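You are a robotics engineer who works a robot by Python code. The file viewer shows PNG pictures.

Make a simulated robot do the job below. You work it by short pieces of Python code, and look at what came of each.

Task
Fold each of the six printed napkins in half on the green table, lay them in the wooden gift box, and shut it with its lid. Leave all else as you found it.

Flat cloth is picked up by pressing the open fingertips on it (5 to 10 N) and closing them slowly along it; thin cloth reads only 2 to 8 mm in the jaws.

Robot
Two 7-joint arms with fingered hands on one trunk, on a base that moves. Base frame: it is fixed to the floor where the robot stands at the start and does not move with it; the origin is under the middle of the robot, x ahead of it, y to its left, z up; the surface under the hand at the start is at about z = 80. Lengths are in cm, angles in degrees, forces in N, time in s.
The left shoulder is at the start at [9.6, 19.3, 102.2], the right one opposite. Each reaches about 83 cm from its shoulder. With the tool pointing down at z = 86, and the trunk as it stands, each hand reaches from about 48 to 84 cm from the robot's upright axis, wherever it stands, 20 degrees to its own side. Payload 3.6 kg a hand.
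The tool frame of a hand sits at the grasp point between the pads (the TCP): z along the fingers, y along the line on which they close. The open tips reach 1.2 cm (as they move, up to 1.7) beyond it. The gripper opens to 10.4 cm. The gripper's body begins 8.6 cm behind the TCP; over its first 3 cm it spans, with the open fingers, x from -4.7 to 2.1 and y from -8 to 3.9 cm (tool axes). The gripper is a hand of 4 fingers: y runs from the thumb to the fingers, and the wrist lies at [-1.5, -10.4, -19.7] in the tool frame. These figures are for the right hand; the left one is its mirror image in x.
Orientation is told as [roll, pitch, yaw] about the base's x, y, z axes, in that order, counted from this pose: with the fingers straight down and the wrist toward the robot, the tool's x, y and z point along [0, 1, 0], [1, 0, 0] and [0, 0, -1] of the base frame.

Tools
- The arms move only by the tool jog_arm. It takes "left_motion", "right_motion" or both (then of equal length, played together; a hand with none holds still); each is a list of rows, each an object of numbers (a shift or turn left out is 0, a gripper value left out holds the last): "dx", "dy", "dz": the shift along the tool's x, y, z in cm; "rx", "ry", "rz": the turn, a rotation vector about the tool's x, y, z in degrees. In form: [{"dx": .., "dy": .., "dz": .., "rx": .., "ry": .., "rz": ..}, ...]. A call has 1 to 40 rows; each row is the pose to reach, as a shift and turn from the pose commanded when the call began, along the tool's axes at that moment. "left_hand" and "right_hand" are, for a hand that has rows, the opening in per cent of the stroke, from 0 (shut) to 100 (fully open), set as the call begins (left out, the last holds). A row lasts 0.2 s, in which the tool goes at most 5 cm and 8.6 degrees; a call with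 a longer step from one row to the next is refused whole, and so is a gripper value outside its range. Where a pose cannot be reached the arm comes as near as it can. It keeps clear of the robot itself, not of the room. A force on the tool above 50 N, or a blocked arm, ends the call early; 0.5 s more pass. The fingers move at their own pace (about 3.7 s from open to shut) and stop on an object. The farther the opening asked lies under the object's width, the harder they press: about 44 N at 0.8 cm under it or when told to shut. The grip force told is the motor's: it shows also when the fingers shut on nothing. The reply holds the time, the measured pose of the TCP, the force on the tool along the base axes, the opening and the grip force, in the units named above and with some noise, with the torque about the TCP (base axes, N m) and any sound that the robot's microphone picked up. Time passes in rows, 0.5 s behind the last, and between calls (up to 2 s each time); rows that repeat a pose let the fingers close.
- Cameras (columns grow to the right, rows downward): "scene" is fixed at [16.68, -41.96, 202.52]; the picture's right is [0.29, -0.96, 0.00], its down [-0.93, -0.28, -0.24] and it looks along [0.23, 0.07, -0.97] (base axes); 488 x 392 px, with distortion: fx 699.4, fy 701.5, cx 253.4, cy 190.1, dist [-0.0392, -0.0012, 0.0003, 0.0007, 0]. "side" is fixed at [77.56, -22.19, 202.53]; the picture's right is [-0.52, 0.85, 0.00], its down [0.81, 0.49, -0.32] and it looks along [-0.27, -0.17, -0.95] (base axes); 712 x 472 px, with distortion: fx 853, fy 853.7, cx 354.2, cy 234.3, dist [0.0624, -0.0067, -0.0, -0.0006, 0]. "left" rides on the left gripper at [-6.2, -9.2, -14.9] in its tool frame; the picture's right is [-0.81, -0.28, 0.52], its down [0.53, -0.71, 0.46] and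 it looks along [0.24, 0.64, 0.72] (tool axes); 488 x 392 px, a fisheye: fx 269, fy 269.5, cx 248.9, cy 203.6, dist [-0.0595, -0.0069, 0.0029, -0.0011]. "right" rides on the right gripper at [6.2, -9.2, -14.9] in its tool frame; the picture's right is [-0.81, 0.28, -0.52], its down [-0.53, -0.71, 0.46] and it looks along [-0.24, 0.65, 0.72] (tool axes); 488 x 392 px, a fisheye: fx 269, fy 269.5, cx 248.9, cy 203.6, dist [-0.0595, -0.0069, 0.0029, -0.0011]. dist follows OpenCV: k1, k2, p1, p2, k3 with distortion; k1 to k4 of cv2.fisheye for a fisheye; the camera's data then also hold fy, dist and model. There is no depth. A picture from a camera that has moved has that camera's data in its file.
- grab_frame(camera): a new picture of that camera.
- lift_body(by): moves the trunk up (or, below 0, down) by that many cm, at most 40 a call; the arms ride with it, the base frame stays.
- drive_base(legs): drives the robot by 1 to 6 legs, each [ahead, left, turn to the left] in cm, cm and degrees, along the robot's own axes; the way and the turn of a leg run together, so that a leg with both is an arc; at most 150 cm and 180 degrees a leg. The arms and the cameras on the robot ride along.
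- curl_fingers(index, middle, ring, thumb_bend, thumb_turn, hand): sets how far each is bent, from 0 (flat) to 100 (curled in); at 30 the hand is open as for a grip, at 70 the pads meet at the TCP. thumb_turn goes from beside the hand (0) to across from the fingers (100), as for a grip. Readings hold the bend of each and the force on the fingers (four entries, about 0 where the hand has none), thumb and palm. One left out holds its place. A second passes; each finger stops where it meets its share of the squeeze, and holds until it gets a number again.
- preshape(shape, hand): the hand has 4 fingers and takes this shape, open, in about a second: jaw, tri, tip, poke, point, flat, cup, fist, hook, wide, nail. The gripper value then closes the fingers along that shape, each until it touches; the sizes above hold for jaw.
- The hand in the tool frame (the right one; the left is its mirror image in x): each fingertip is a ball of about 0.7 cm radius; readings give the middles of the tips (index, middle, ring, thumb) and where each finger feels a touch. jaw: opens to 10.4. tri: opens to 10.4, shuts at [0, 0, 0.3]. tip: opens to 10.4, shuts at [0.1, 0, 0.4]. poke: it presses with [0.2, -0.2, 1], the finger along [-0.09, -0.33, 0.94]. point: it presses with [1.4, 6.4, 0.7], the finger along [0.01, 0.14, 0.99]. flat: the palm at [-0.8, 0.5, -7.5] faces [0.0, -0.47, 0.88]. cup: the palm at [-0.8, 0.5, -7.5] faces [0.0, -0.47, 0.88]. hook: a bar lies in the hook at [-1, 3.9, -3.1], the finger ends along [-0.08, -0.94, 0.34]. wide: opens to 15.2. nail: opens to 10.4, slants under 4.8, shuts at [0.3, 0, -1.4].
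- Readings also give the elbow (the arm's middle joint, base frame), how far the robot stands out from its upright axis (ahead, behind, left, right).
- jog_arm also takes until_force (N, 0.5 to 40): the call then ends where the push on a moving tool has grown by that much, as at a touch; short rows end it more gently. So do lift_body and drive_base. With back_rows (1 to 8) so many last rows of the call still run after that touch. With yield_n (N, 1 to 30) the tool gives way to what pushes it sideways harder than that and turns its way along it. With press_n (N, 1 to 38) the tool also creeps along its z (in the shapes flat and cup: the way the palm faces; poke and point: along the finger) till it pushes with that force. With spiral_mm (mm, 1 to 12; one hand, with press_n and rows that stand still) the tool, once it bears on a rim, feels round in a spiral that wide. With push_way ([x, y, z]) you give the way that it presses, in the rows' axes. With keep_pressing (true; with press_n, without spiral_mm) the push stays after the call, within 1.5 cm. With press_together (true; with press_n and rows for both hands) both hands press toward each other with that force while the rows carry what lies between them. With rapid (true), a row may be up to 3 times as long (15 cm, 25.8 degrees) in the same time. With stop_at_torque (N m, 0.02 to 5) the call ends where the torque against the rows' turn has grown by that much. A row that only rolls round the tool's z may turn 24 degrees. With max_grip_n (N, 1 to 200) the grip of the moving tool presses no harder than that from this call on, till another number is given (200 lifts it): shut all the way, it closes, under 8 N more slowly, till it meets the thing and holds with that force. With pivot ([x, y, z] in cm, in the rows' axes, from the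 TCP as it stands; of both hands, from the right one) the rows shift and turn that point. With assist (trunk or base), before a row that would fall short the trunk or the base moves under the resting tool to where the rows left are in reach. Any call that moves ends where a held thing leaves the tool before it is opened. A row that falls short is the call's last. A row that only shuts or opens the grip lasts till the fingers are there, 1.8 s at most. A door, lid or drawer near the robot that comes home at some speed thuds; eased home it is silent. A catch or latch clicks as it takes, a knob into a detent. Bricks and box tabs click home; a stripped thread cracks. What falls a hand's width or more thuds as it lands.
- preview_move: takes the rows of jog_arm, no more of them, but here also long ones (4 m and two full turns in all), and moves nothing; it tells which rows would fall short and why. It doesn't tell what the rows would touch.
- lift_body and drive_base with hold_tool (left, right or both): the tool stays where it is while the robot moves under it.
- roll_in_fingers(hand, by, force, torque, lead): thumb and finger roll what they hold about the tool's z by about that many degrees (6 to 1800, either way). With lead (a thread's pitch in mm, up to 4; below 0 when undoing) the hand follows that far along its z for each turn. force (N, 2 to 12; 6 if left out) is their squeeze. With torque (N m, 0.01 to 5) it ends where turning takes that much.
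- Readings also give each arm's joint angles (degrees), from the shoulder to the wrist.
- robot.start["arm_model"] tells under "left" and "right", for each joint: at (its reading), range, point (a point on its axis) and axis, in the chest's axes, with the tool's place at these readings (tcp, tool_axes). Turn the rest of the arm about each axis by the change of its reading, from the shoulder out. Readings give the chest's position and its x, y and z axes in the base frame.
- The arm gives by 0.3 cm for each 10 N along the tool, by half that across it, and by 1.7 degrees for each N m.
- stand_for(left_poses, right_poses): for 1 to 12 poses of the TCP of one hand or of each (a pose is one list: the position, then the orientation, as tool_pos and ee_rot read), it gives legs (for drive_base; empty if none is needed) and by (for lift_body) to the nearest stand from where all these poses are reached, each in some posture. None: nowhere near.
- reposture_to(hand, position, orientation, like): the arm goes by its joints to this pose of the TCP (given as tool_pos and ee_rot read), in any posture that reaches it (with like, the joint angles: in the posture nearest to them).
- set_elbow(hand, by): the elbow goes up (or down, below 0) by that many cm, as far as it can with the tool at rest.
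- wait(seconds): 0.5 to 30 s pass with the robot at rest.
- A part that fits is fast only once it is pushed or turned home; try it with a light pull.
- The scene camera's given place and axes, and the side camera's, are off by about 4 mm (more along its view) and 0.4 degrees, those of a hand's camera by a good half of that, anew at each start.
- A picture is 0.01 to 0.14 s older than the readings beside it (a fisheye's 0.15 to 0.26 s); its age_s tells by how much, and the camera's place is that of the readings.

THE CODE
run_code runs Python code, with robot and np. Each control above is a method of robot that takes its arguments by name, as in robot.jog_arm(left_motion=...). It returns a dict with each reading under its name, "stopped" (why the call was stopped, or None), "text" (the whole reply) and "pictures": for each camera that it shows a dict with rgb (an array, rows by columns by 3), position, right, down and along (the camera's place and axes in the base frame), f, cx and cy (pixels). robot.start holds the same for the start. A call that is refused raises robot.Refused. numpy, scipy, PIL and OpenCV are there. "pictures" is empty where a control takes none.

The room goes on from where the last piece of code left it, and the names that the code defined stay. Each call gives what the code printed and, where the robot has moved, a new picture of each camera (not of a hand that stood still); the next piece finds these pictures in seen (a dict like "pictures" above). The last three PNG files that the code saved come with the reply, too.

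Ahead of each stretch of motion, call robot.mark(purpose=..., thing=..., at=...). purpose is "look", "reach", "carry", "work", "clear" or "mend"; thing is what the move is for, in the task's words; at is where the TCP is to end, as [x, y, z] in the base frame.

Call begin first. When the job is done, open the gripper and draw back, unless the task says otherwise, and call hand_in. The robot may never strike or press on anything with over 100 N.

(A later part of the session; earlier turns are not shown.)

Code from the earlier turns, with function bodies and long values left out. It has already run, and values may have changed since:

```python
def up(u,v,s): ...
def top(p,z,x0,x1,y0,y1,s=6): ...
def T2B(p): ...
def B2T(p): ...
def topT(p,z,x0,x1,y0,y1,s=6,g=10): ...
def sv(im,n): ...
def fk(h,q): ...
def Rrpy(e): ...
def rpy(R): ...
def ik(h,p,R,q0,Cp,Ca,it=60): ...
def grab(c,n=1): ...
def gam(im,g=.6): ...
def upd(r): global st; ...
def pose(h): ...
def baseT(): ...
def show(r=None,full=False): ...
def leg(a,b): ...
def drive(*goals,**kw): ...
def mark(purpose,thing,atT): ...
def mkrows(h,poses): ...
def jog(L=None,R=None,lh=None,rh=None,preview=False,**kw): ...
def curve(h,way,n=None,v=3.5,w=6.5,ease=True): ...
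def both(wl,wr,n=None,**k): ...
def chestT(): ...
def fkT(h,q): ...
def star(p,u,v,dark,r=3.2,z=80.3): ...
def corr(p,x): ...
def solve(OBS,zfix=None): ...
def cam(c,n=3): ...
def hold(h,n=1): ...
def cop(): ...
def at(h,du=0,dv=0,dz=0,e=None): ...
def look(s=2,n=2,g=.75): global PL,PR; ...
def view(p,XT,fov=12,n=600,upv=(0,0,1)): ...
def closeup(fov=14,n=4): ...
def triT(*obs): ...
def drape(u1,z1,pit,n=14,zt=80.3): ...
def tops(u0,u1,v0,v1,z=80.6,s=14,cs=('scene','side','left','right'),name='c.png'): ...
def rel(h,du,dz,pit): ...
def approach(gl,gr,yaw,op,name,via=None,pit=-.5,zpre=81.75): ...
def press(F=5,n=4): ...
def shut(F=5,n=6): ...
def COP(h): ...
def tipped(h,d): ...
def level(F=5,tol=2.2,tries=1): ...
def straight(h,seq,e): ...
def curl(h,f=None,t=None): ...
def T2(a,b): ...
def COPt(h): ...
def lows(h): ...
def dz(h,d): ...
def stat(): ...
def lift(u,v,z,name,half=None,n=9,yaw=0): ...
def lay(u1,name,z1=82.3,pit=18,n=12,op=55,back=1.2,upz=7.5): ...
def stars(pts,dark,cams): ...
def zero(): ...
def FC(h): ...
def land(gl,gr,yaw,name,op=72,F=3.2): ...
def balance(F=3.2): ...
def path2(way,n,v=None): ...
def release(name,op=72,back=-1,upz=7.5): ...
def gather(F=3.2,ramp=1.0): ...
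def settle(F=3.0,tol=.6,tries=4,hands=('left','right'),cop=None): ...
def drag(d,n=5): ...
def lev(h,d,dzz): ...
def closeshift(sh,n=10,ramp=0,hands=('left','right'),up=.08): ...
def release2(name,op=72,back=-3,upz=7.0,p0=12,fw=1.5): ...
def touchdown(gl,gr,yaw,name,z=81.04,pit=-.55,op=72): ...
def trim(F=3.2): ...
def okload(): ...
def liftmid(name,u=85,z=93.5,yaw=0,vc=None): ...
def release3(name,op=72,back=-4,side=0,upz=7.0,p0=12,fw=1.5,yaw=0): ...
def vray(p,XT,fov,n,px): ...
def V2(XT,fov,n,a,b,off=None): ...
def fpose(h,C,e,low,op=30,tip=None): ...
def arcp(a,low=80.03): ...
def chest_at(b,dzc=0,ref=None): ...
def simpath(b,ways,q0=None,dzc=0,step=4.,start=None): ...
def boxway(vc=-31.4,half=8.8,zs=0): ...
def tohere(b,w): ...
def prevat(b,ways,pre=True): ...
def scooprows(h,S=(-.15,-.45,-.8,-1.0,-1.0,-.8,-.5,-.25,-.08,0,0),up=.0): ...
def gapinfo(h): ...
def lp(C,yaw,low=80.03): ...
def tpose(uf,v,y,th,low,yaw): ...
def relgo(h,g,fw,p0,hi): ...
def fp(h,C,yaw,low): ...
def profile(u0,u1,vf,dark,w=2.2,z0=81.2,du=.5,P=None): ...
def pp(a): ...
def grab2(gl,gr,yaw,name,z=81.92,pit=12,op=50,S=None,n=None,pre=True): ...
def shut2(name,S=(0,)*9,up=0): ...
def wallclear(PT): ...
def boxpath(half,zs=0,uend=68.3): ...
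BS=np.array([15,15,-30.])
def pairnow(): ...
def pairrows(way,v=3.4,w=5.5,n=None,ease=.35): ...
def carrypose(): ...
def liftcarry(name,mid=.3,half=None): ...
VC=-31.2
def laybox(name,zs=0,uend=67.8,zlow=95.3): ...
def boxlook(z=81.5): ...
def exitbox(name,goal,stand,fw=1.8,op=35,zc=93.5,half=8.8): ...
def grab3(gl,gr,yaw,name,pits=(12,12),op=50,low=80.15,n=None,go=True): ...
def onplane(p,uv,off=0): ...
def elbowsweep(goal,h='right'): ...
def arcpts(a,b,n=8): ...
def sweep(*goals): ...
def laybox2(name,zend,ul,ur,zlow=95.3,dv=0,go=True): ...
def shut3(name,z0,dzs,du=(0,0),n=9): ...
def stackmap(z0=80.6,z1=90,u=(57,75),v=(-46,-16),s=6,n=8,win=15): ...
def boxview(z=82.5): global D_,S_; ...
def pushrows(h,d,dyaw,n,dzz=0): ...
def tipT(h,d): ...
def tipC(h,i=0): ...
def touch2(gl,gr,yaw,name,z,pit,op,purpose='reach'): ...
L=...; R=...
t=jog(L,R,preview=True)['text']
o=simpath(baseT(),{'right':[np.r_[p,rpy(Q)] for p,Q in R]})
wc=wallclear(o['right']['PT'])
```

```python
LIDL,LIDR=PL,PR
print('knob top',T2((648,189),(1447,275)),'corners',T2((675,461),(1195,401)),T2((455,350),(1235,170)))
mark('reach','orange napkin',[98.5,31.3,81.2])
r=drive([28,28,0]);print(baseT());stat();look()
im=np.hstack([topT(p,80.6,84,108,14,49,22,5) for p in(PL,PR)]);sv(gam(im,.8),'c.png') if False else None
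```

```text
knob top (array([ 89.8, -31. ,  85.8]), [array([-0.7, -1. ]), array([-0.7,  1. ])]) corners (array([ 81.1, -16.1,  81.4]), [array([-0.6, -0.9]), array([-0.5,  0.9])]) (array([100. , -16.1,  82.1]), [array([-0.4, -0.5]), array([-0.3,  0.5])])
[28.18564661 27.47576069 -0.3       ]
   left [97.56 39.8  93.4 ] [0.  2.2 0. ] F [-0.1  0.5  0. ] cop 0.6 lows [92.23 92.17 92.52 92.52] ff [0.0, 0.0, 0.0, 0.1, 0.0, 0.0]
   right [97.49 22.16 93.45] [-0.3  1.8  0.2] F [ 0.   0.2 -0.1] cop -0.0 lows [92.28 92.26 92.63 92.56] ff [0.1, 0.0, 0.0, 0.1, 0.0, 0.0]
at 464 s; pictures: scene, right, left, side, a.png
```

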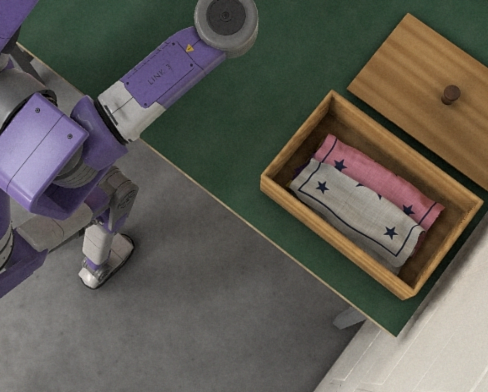

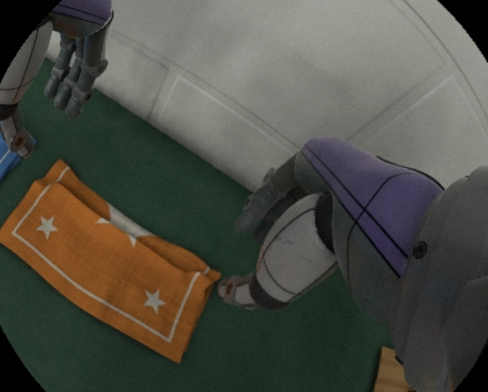

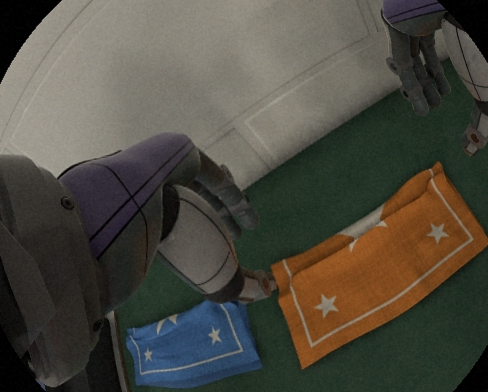

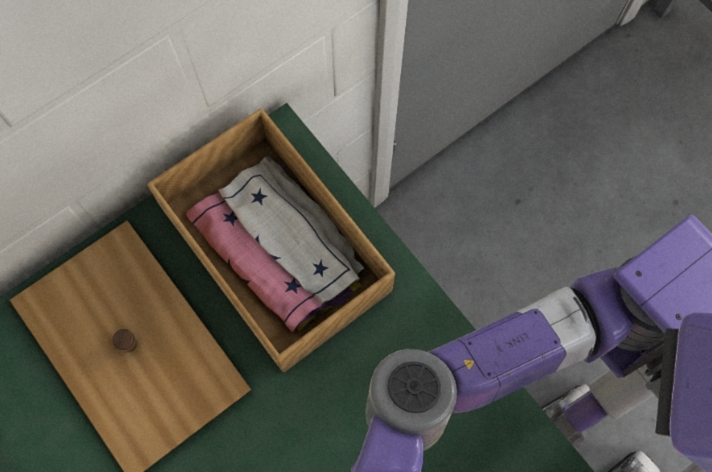

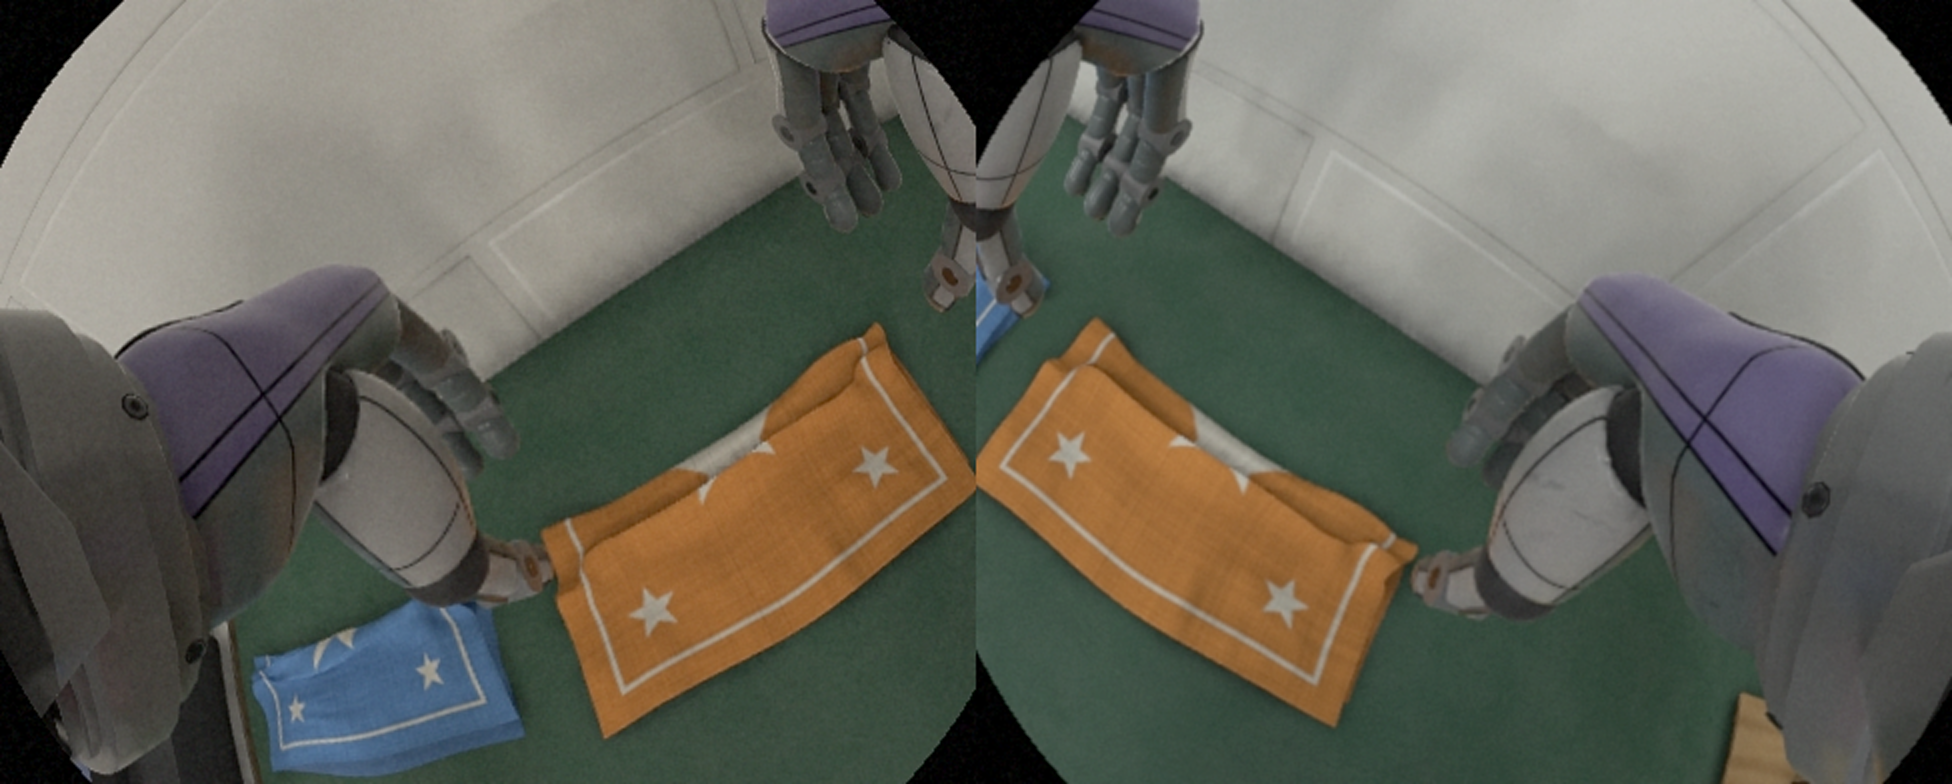

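```python
look(n=6)
sv(gam(np.hstack([topT(p,81.0,84,108,14,49,24,5) for p in(PL,PR)]),.8),'c.png')
np.set_printoptions(suppress=True,precision=2,linewidth=150)
print(profile(91,103,lambda u:41.7,False).round(2))
print(profile(91,103,lambda u:21.2,False).round(2))
closeup
```

```text
[[ 91.5   42.07  81.01   0.82]
 [ 92.01  42.03  81.01   0.83]
 [ 92.51  41.99  81.01   0.83]
 [ 93.02  41.95  81.01   0.86]
 [ 93.56  41.97  80.81   0.85]
 [ 94.07  41.93  80.81   0.81]
 [ 94.62  41.99  80.6    0.82]
 [ 95.09  41.89  80.81   0.81]
 [ 95.59  41.89  80.81   0.81]
 [ 96.1   41.93  80.81   0.8 ]
 [ 96.55  41.83  81.01   0.82]
 [ 97.    41.69  81.22   0.84]
 [ 97.37  41.5   81.61   0.83]
 [ 98.    41.65  81.22   0.57]
 [ 99.02  41.3   81.23   0.45]
 [ 99.61  41.27  81.03   0.81]
 [100.02  41.26  81.23   0.83]
 [100.35  41.15  81.62   0.82]
 [100.93  41.2   81.43   0.82]
 [101.34  41.15  81.62   0.19]]
[[ 91.03  21.51  80.15   0.33]
 [ 91.51  21.46  80.79   0.76]
 [ 92.04  21.41  80.58   0.9 ]
 [ 92.58  21.4   80.37   0.88]
 [ 93.05  21.53  80.58   0.89]
 [ 93.6   21.48  80.36   0.88]
 [ 94.07  21.57  80.57   0.87]
 [ 94.59  21.57  80.57   0.87]
 [ 95.19  21.47  80.15   0.86]
 [ 95.7   21.51  80.14   0.85]
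 [ 96.22  21.51  80.14   0.84]
 [ 96.68  21.56  80.36   0.84]
 [ 97.14  21.57  80.57   0.87]
 [ 97.59  21.62  80.78   0.86]
 [ 98.1   21.62  80.78   0.82]
 [ 98.53  21.71  80.98   0.87]
 [ 98.89  21.77  81.39   0.86]
 [ 99.25  21.78  81.78   0.89]
 [ 99.93  21.05  81.41   0.68]
 [100.44  20.86  81.41   0.76]
 [101.82  21.04  79.25   0.12]]
at 464 s; pictures: a.png, c.png
```

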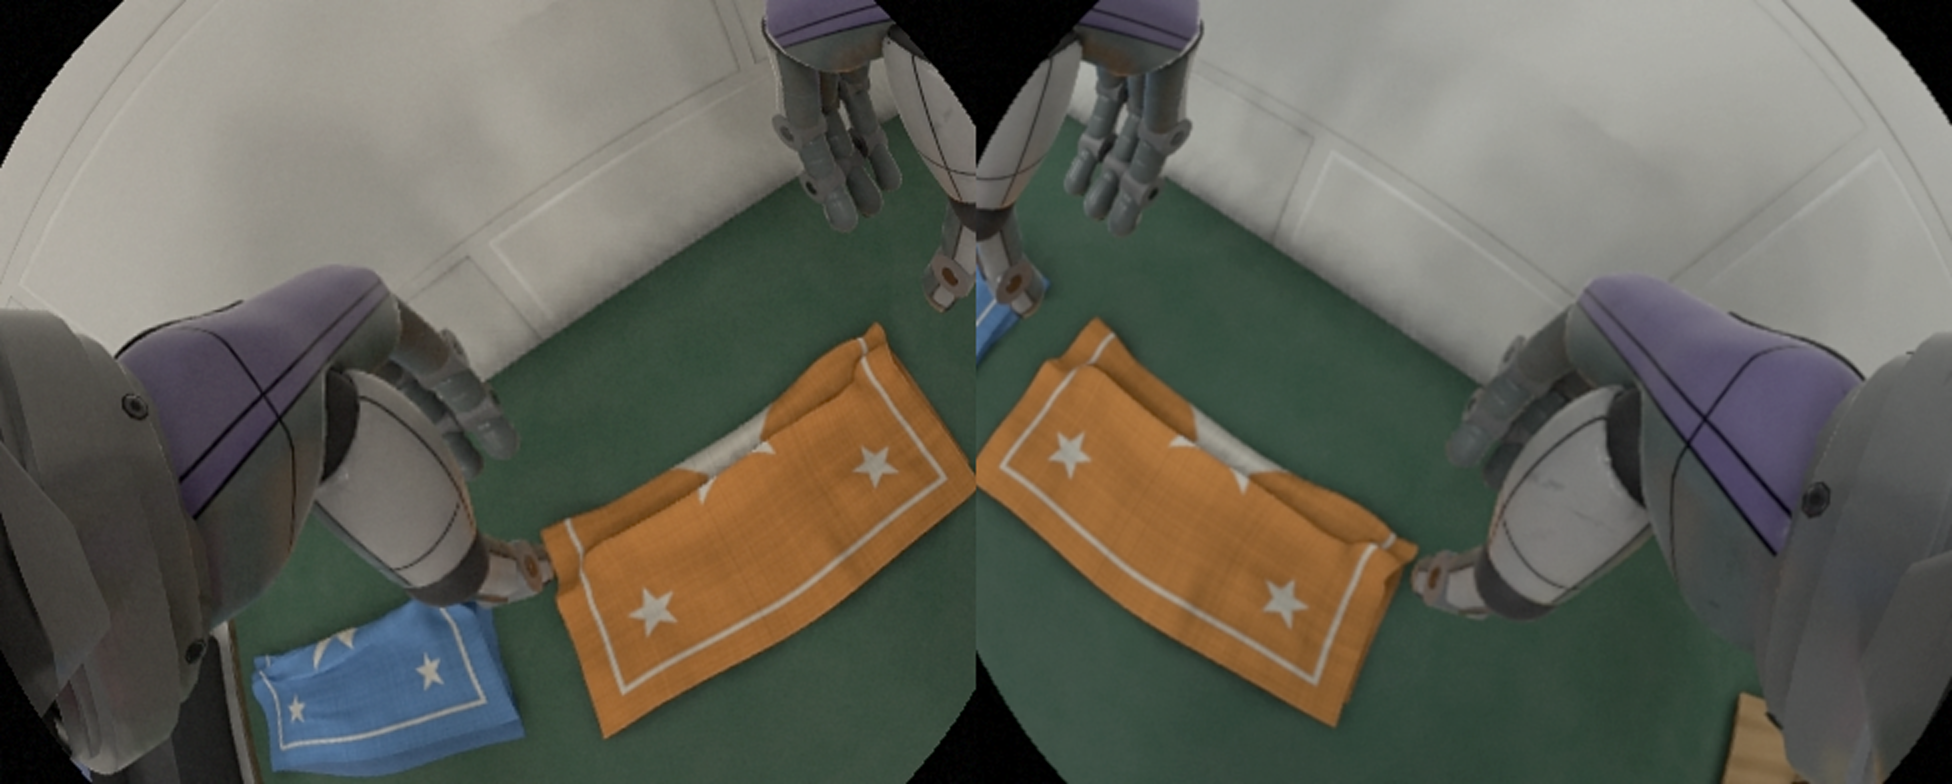

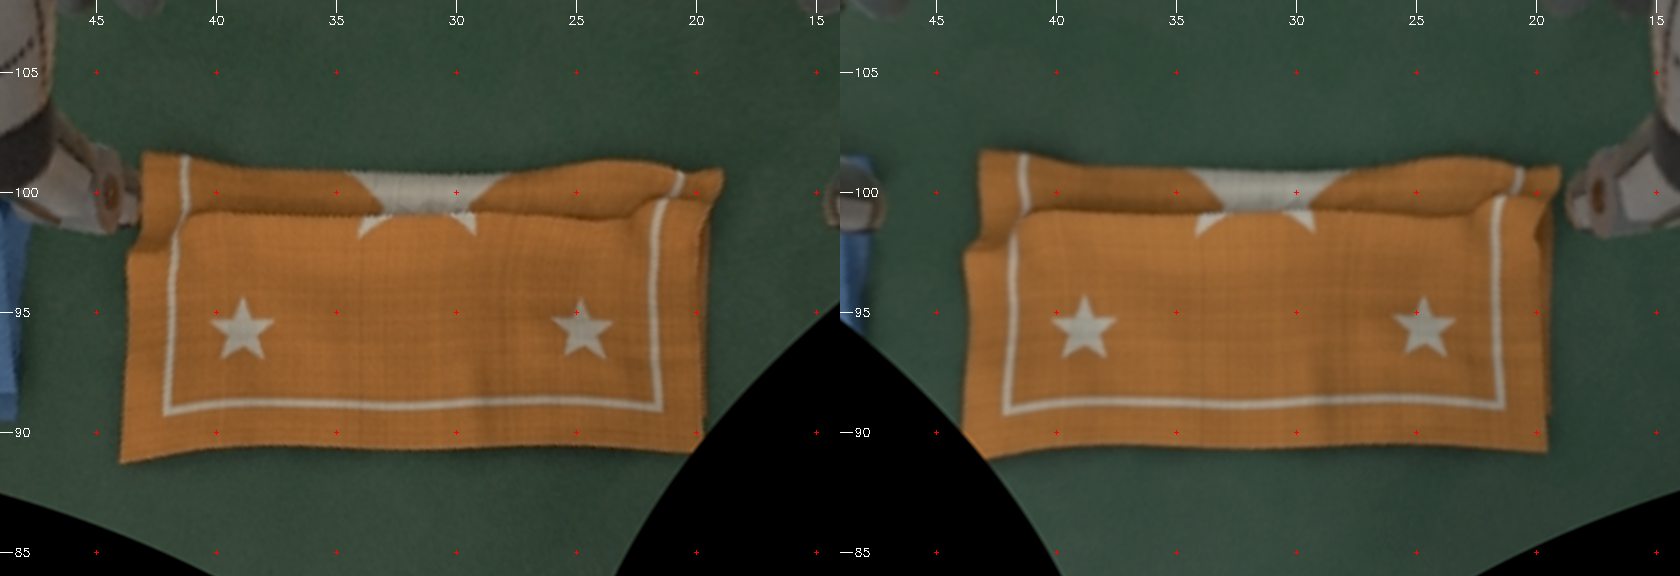

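```python
r=grab3((98.9,40.0),(98.9,22.6),0,'orange napkin',pits=(2.5,2.5),op=55,low=80.12);stat();look()
```

```text
None [(array([98.96, 39.99, 81.39]), (0.0, 0.5), array([80.15, 80.11, 80.62, 80.53])), (array([98.9 , 22.63, 81.38]), (0.2, 1.2), array([80.09, 80.08, 80.57, 80.54]))]
   left [98.96 39.99 81.39] [-0.   2.3  0. ] F [-0.   0.3  0. ] cop 1.0 lows [80.15 80.11 80.62 80.53] ff [0.1, 0.0, 0.0, 0.0, 0.1, 0.1]
   right [98.9  22.63 81.38] [0.  2.3 0.2] F [-0.1  0.2  0.1] cop 0.9 lows [80.09 80.08 80.57 80.54] ff [0.0, 0.0, 0.0, 0.0, 0.0, 0.1]
at 466 s; pictures: scene, right, left, side, a.png
```

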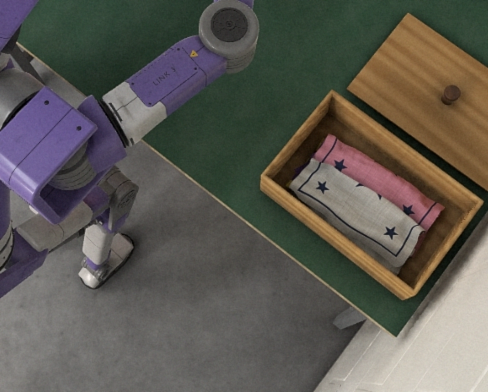

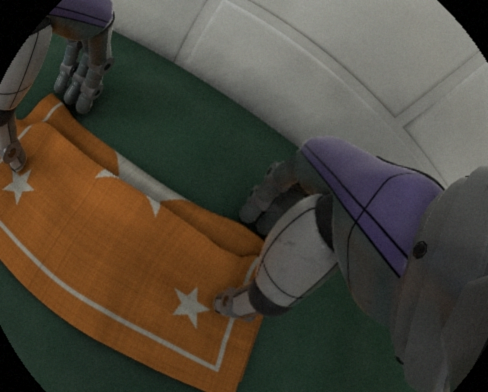

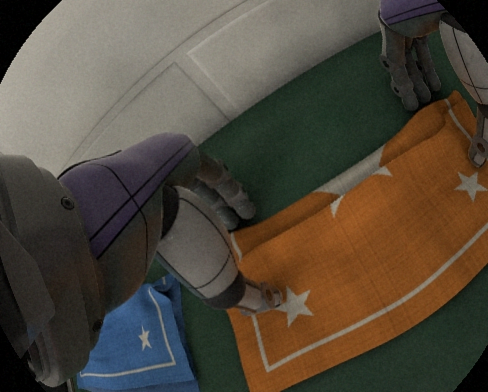

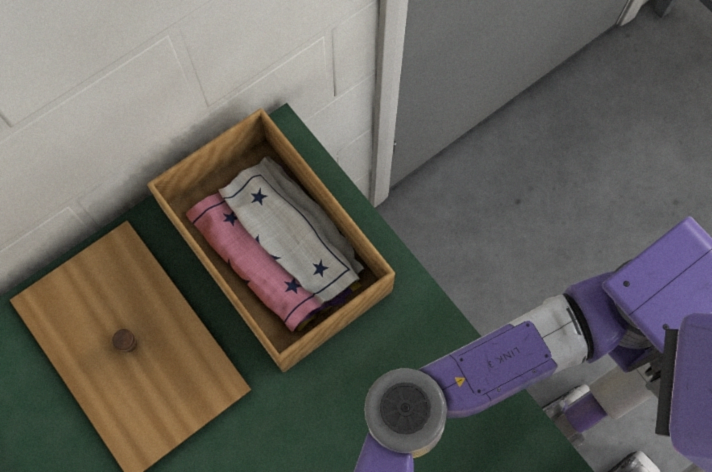

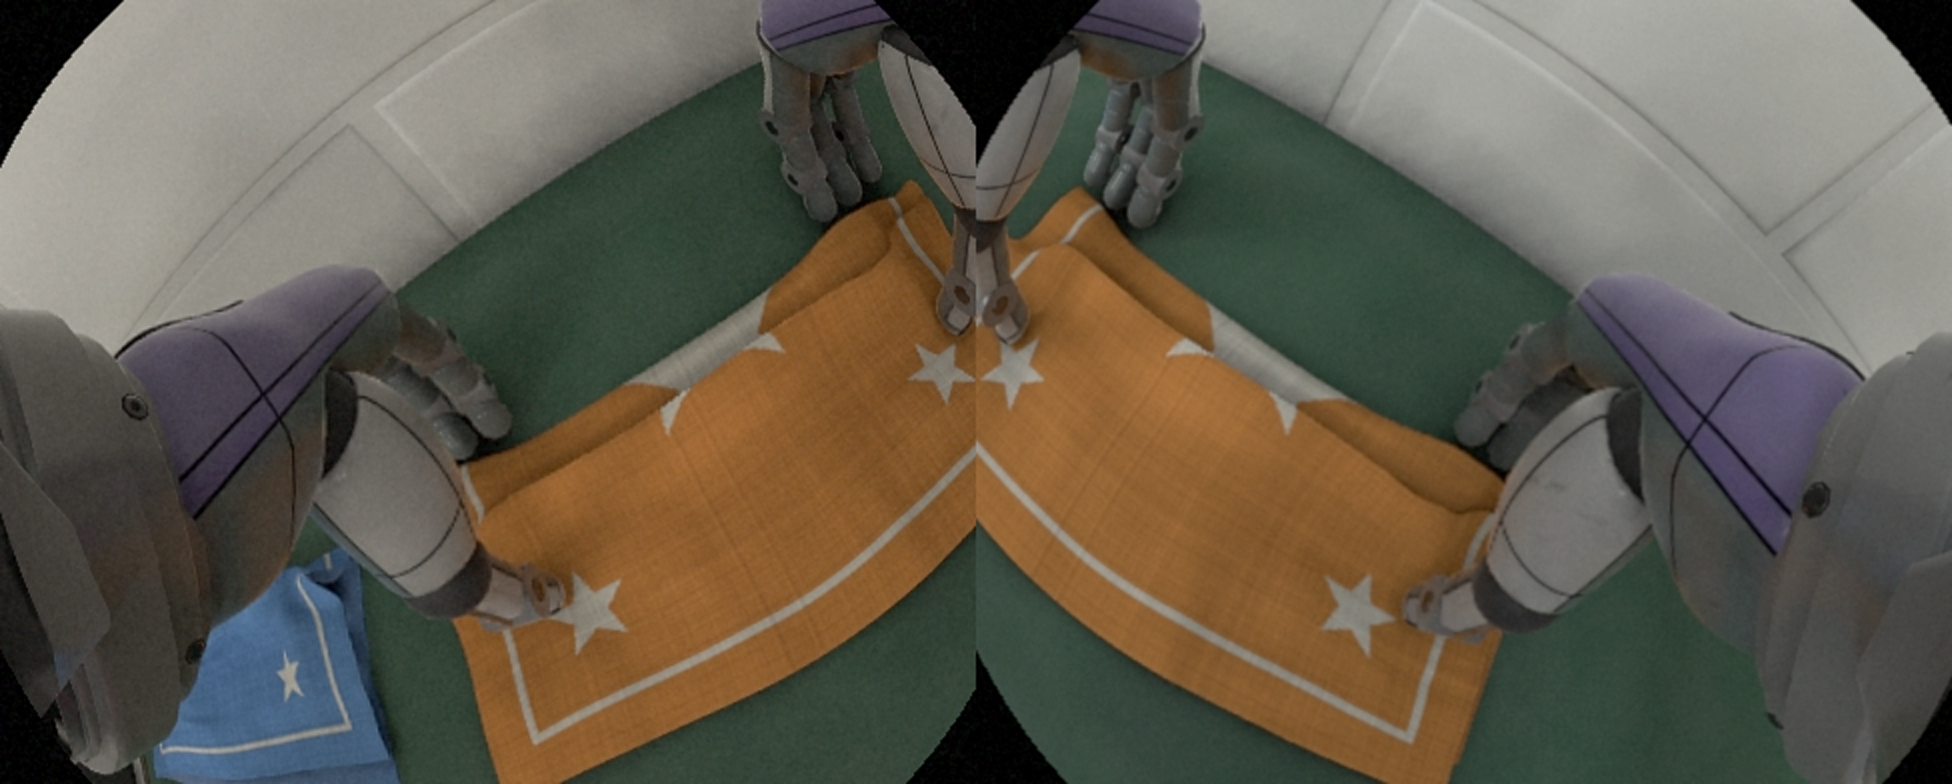

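```python
r=jog(scooprows('left'),scooprows('right'),lh=0,rh=0,max_grip_n=10);print(r['stopped']);stat();print(gapinfo('left'),gapinfo('right'));look(n=3)
sv(gam(np.hstack([topT(p,80.8,84,108,14,49,24,5) for p in(PL,PR)]),.8),'c.png')
```

```text
None
   left [98.93 40.01 81.42] [-0.   2.3  0. ] F [ 0.1 -0.1  1.5] cop -2.7 lows [80.22 80.21 80.76 80.33] ff [0.0, 0.0, 0.0, 0.0, 0.0, 0.1]
   right [98.9  22.66 81.42] [0.  2.3 0.2] F [-0.9  1.5  1.9] cop 0.1 lows [80.19 80.17 80.69 80.39] ff [0.1, 0.0, 0.1, 0.0, 0.1, 0.0]
([1.68, 1.8], -1.16, 0.0, 10.4) ([1.6, 1.89], -1.02, 0.0, 10.1)
at 468 s; pictures: scene, right, left, side, a.png, c.png
```

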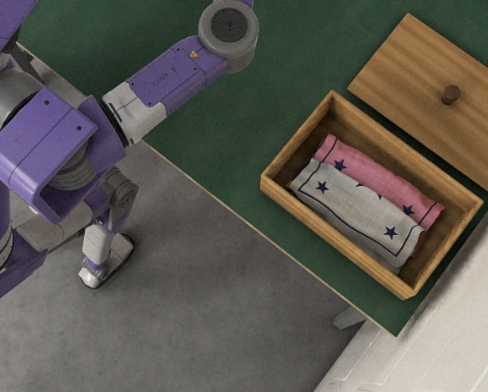

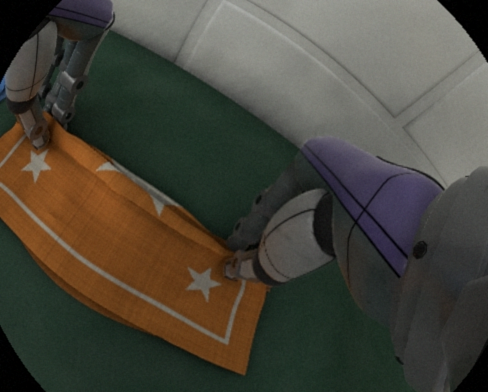

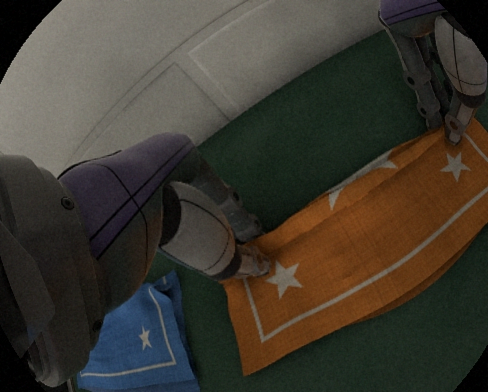

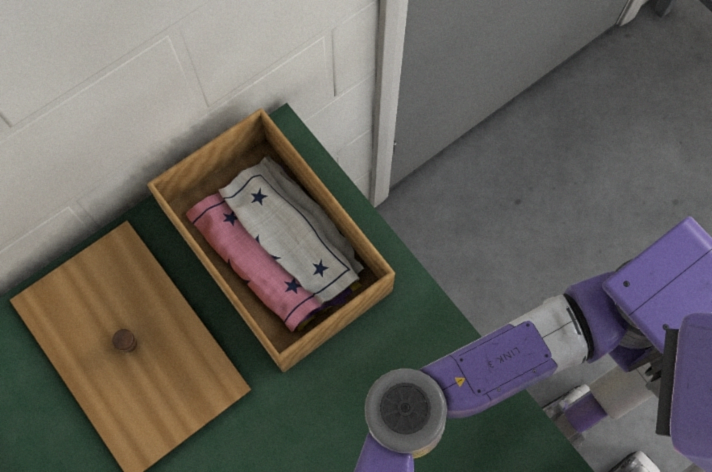

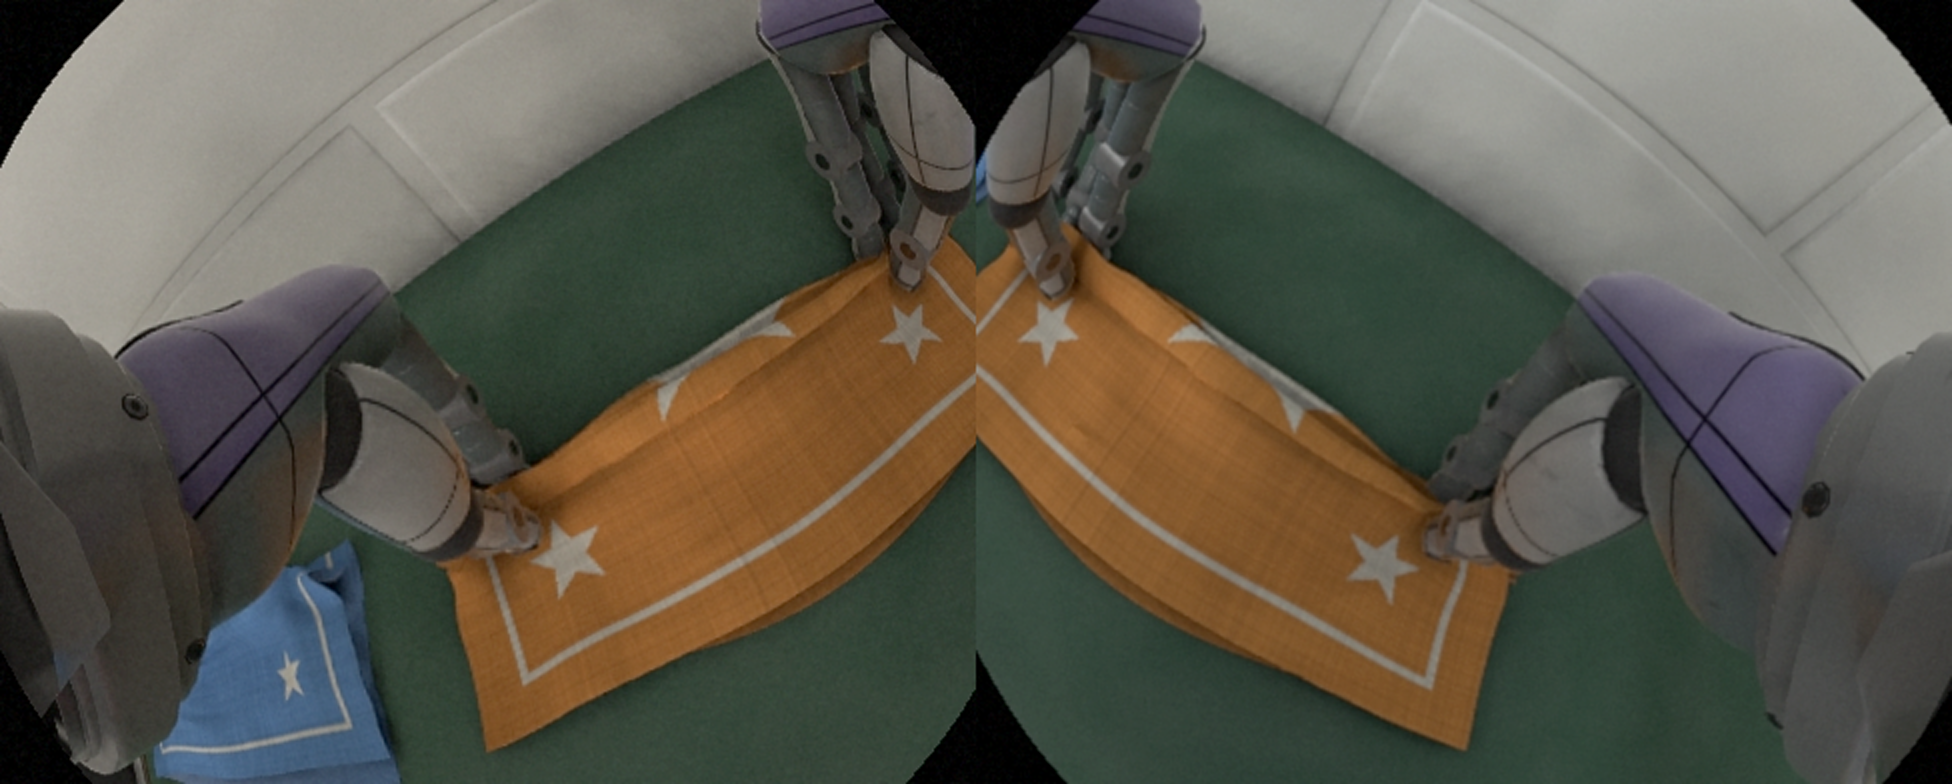

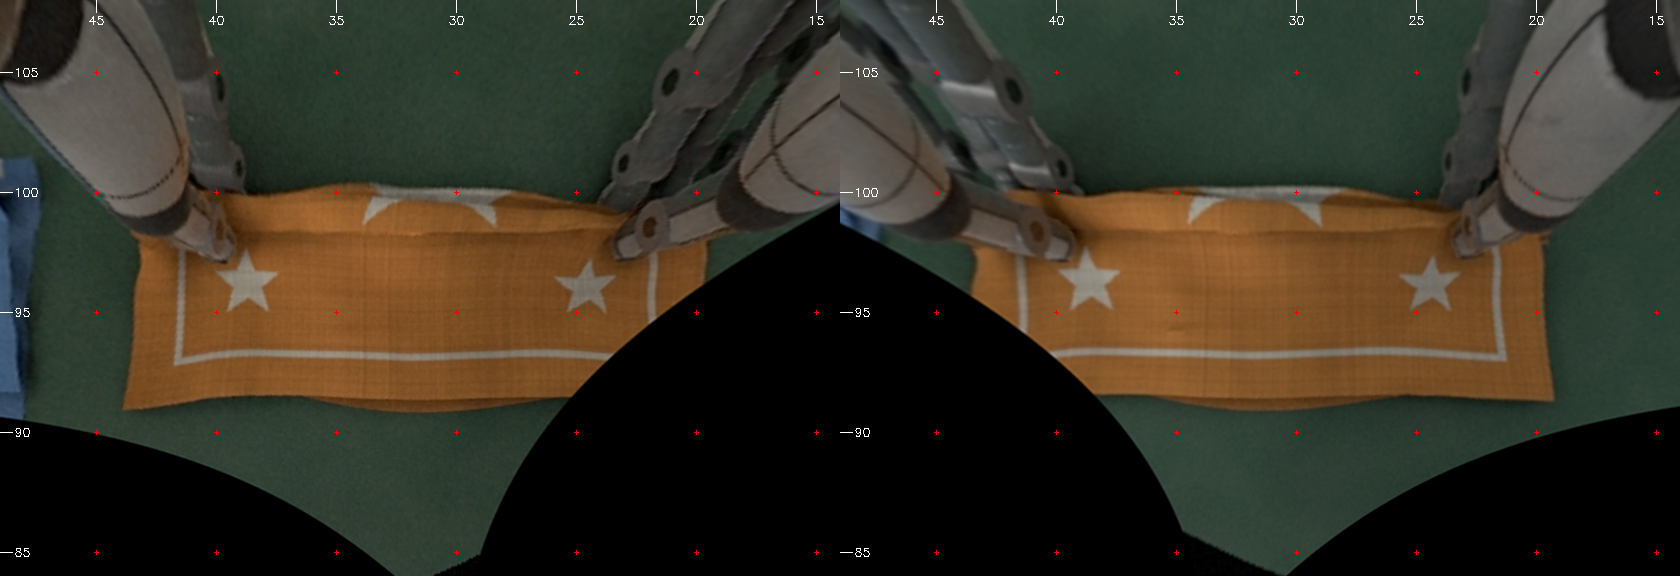

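```python
r=liftcarry('orange napkin',mid=.22);stat();look()
print(sweep(BS),sweep([21.5,17,-13],BS),baseT())
```

```text
None 17 ([1.63, 1.67], -1.05, 0.0, 9.9) ([1.6, 1.88], -1.02, 0.0, 9.8)
   left [ 77.67  15.53 102.03] [  0.1 -25.1  29.8] F [ 0.2  0.2 -0.7] cop 2.3 lows [101.14 100.99 101.36 100.53] ff [0.0, 0.0, 0.1, 0.0, 0.0, 0.0]
   right [ 86.25   0.38 101.98] [ 0.2 -5.7 29.5] F [-0.1 -0.1 -0.3] cop 0.7 lows [100.82 100.83 101.24 100.81] ff [0.0, 0.1, 0.1, 0.0, 0.0, 0.1]
6.2 5.6 [28.2  27.49 -0.3 ]
at 472 s; pictures: scene, right, left, side, a.png
```

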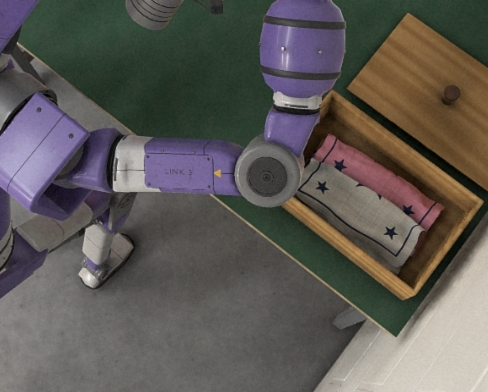

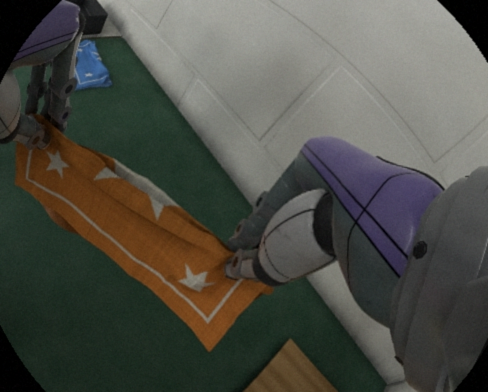

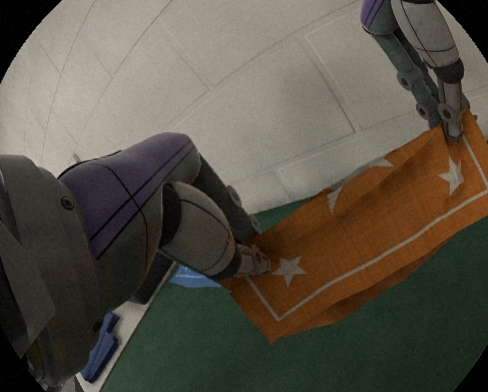

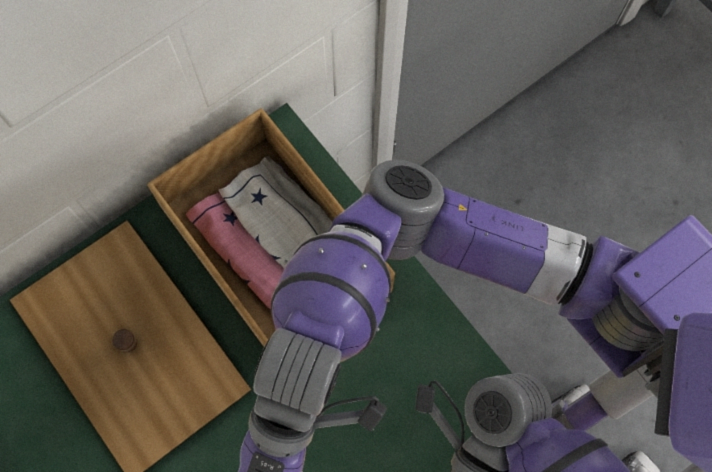

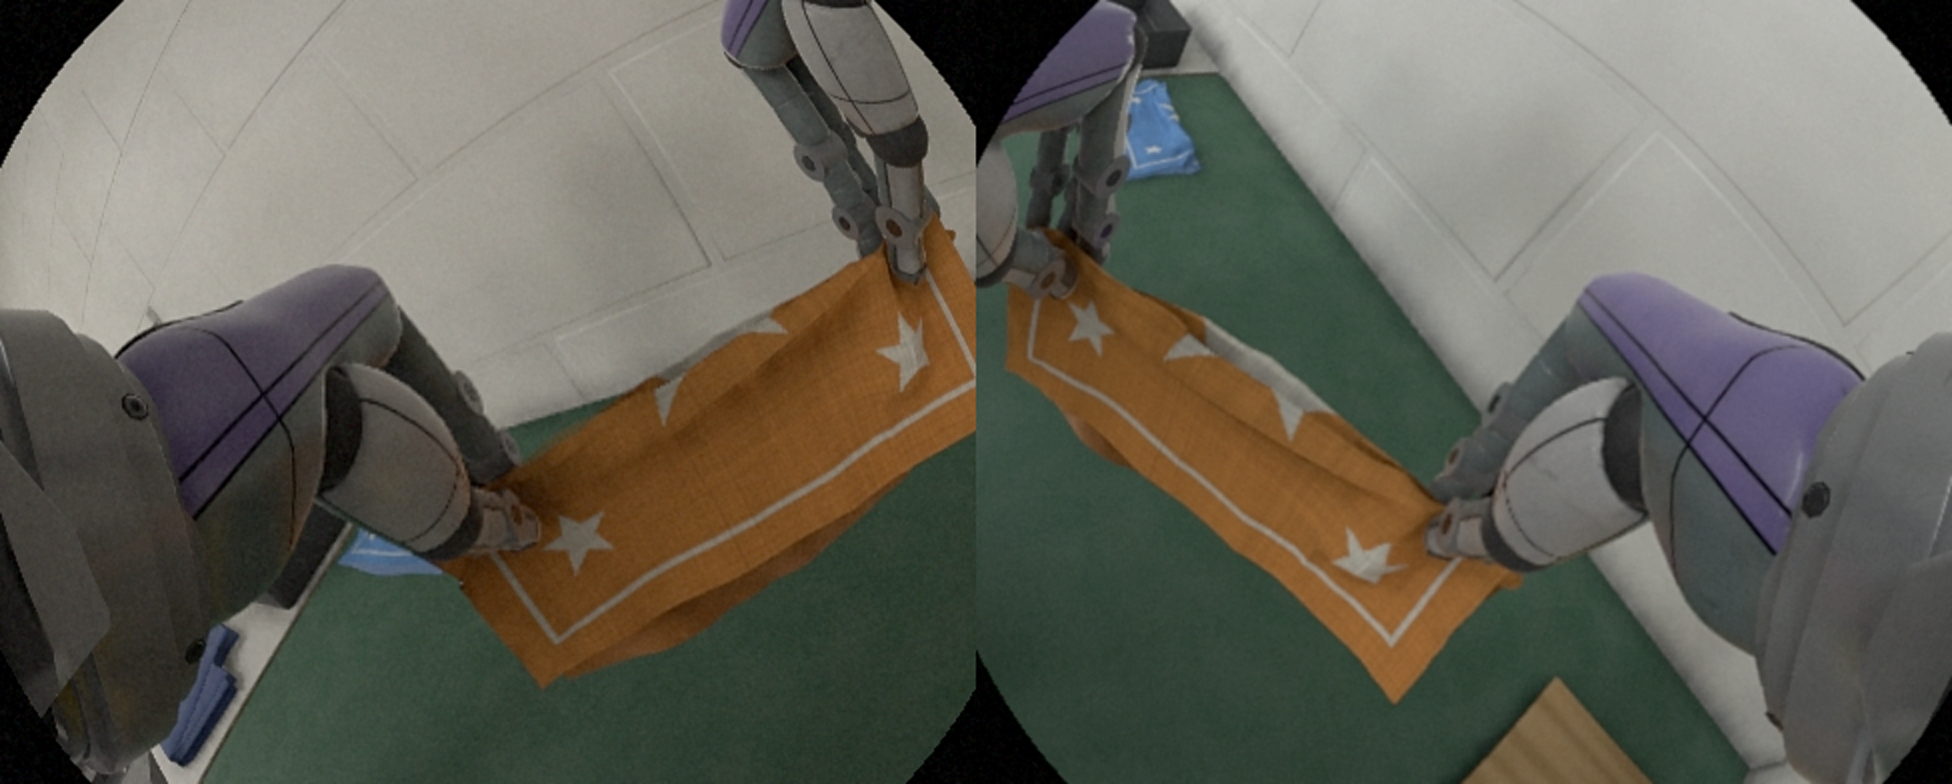

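```python
mark('carry','orange napkin',[69,VC,85.8])
r=drive(BS);print(r['stopped'],baseT(),gapinfo('left'),gapinfo('right'));stat();look();print(pairnow())
stackmap()
```

```text
None [ 14.91  15.01 -30.2 ] ([1.63, 1.67], -1.05, 0.0, 10.0) ([1.66, 1.88], -1.07, 0.0, 10.3)
   left [ 51.97 -20.12 102.03] [ -0.  -25.   -0.4] F [-0.4  0.2 -0.6] cop 6.1 lows [101.14 100.99 101.35 100.53] ff [0.0, 0.1, 0.0, 0.1, 0.0, 0.1]
   right [ 51.75 -37.44 102.05] [ 0.1 -5.8 -0.6] F [ 0.2  0.2 -0.2] cop 0.5 lows [100.89 100.9  101.31 100.81] ff [0.1, 0.1, 0.1, 0.1, 0.0, 0.0]
[ 51.86 -28.78 102.04  -0.75 -25.    -5.8    8.66]
     -18  -20  -22  -24  -26  -28  -30  -32  -34  -36  -38  -40  -42  -44
 73   .  82.2 81.8 81.8 81.8 81.8 82.0 81.6 81.6 81.4 81.0   .    .    . 
 71   .    .    .  82.0 82.8 83.0 82.8 82.6 82.4 82.2 83.0 83.8 83.8 83.8
 69   .  83.6 83.6 83.0 82.8 83.0 82.8 83.0 82.8 82.6 82.6   .    .  83.6
 67   .  83.4   .  83.0 83.0 83.0 83.0   .    .  82.6 82.6   .    .  83.6
 65   .    .    .  82.4   .    .    .  83.4 83.8   .    .  84.0 84.8 87.6
 63   .  82.6   .  90.0 82.2 82.4 82.2 82.2 82.4   .    .    .  84.2 85.4
 61   .  83.2   .  82.8 82.8 82.6 82.6 82.6 82.6   .    .    .    .    . 
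 59   .    .    .    .    .  90.0 82.6 88.8 89.2   .    .  82.2 81.8   .
at 475 s; pictures: scene, right, left, side, a.png
```

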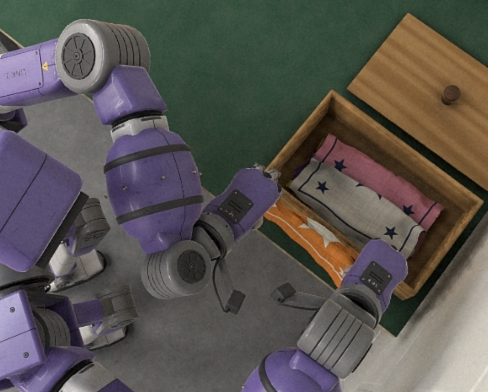

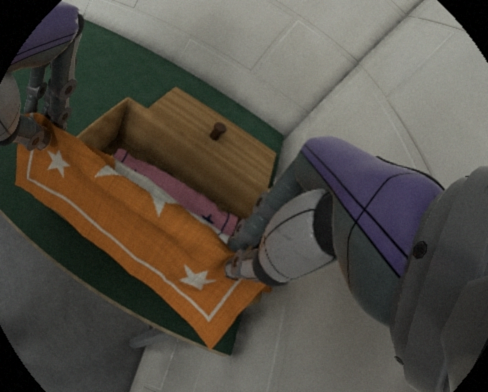

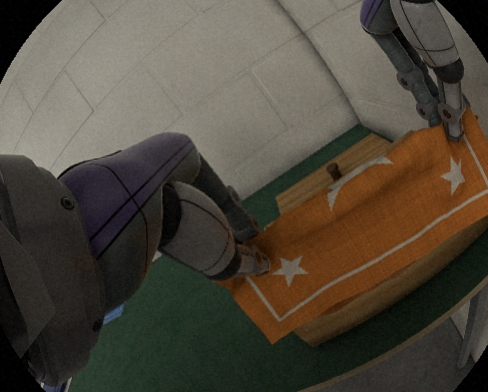

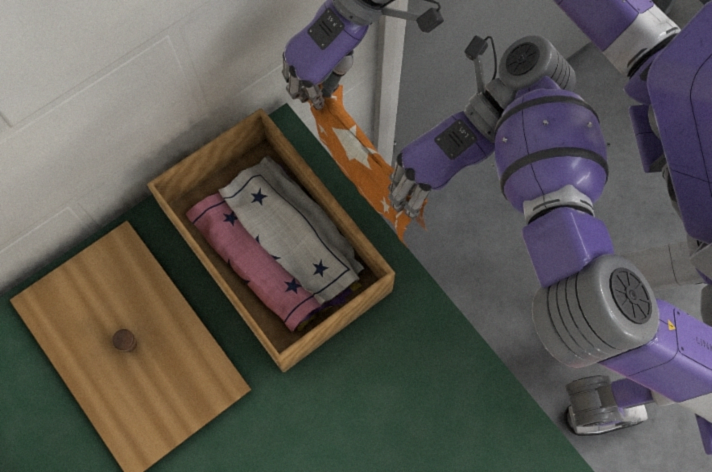

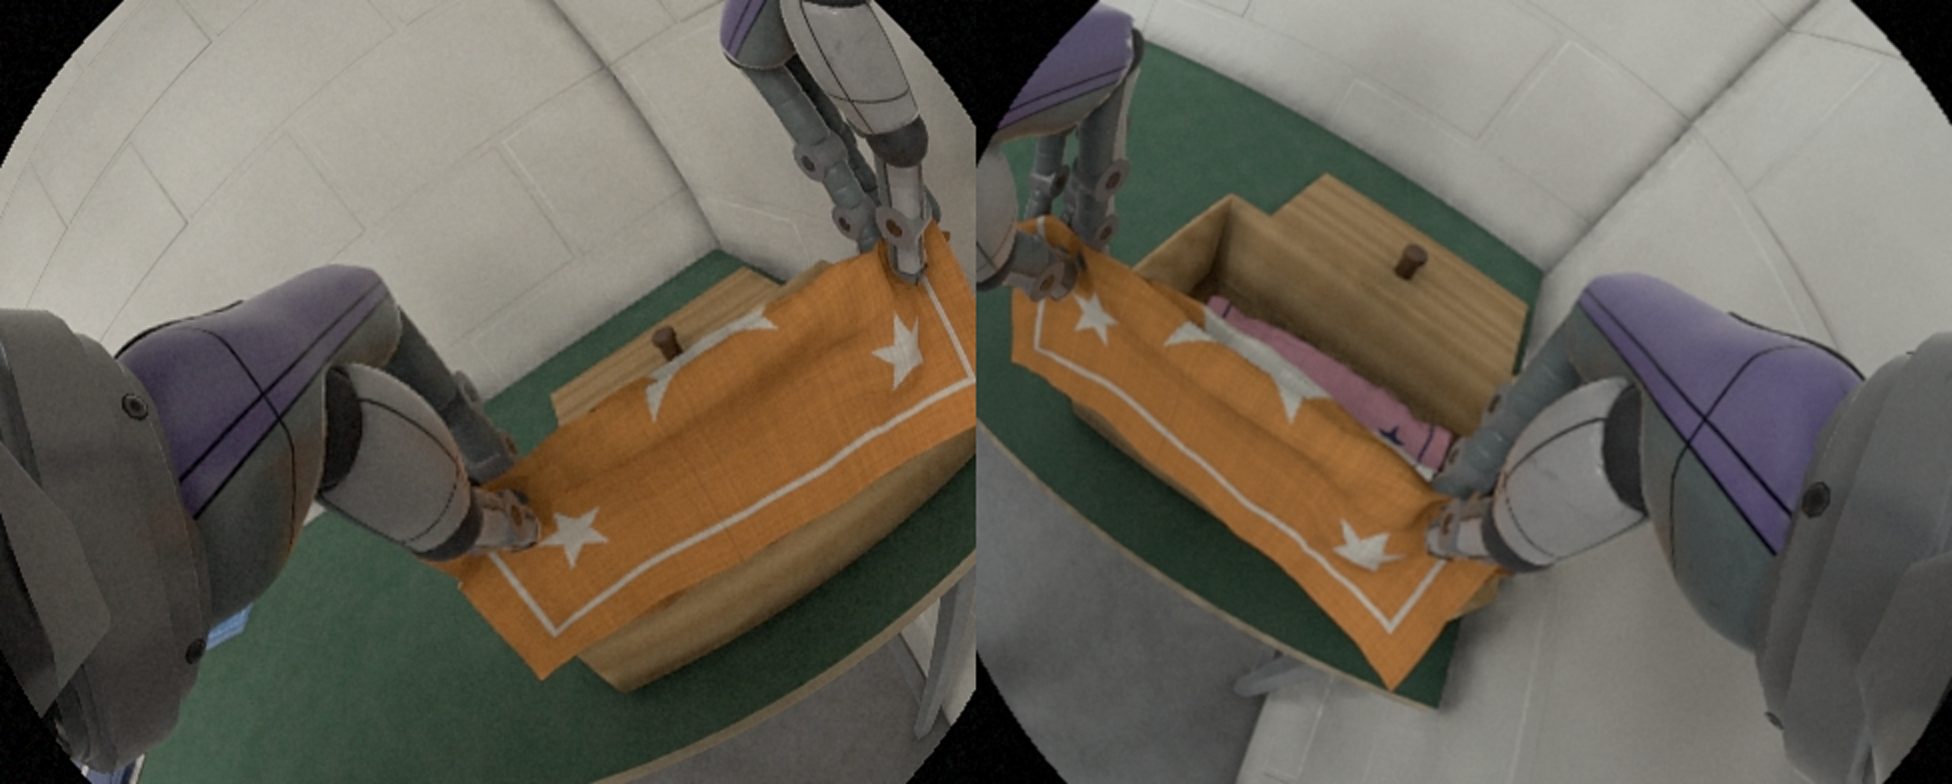

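```python
r=laybox2('orange napkin',85.3,68.8,68.8,zlow=93.6);stat()
boxlook(83.5)
```

```text
wall 2.8
None 15 ([1.63, 1.67], -1.05, 0.0, 9.9) ([1.66, 1.88], -1.07, 0.0, 9.4)
   left [ 68.72 -22.62  85.3 ] [-0.   1.7 -0.1] F [ 0.5  0.2 -0.1] cop -2.2 lows [84.17 84.09 84.64 84.24] ff [0.0, 0.0, 0.0, 0.0, 0.0, 0.1]
   right [ 68.78 -39.9   85.33] [-0.2  1.9 -0. ] F [-0.1  0.1 -0.3] cop 1.8 lows [84.1  84.13 84.61 84.24] ff [0.0, 0.1, 0.0, 0.0, 0.0, 0.0]
at 480 s; pictures: scene, right, left, side, a.png, c.png
```

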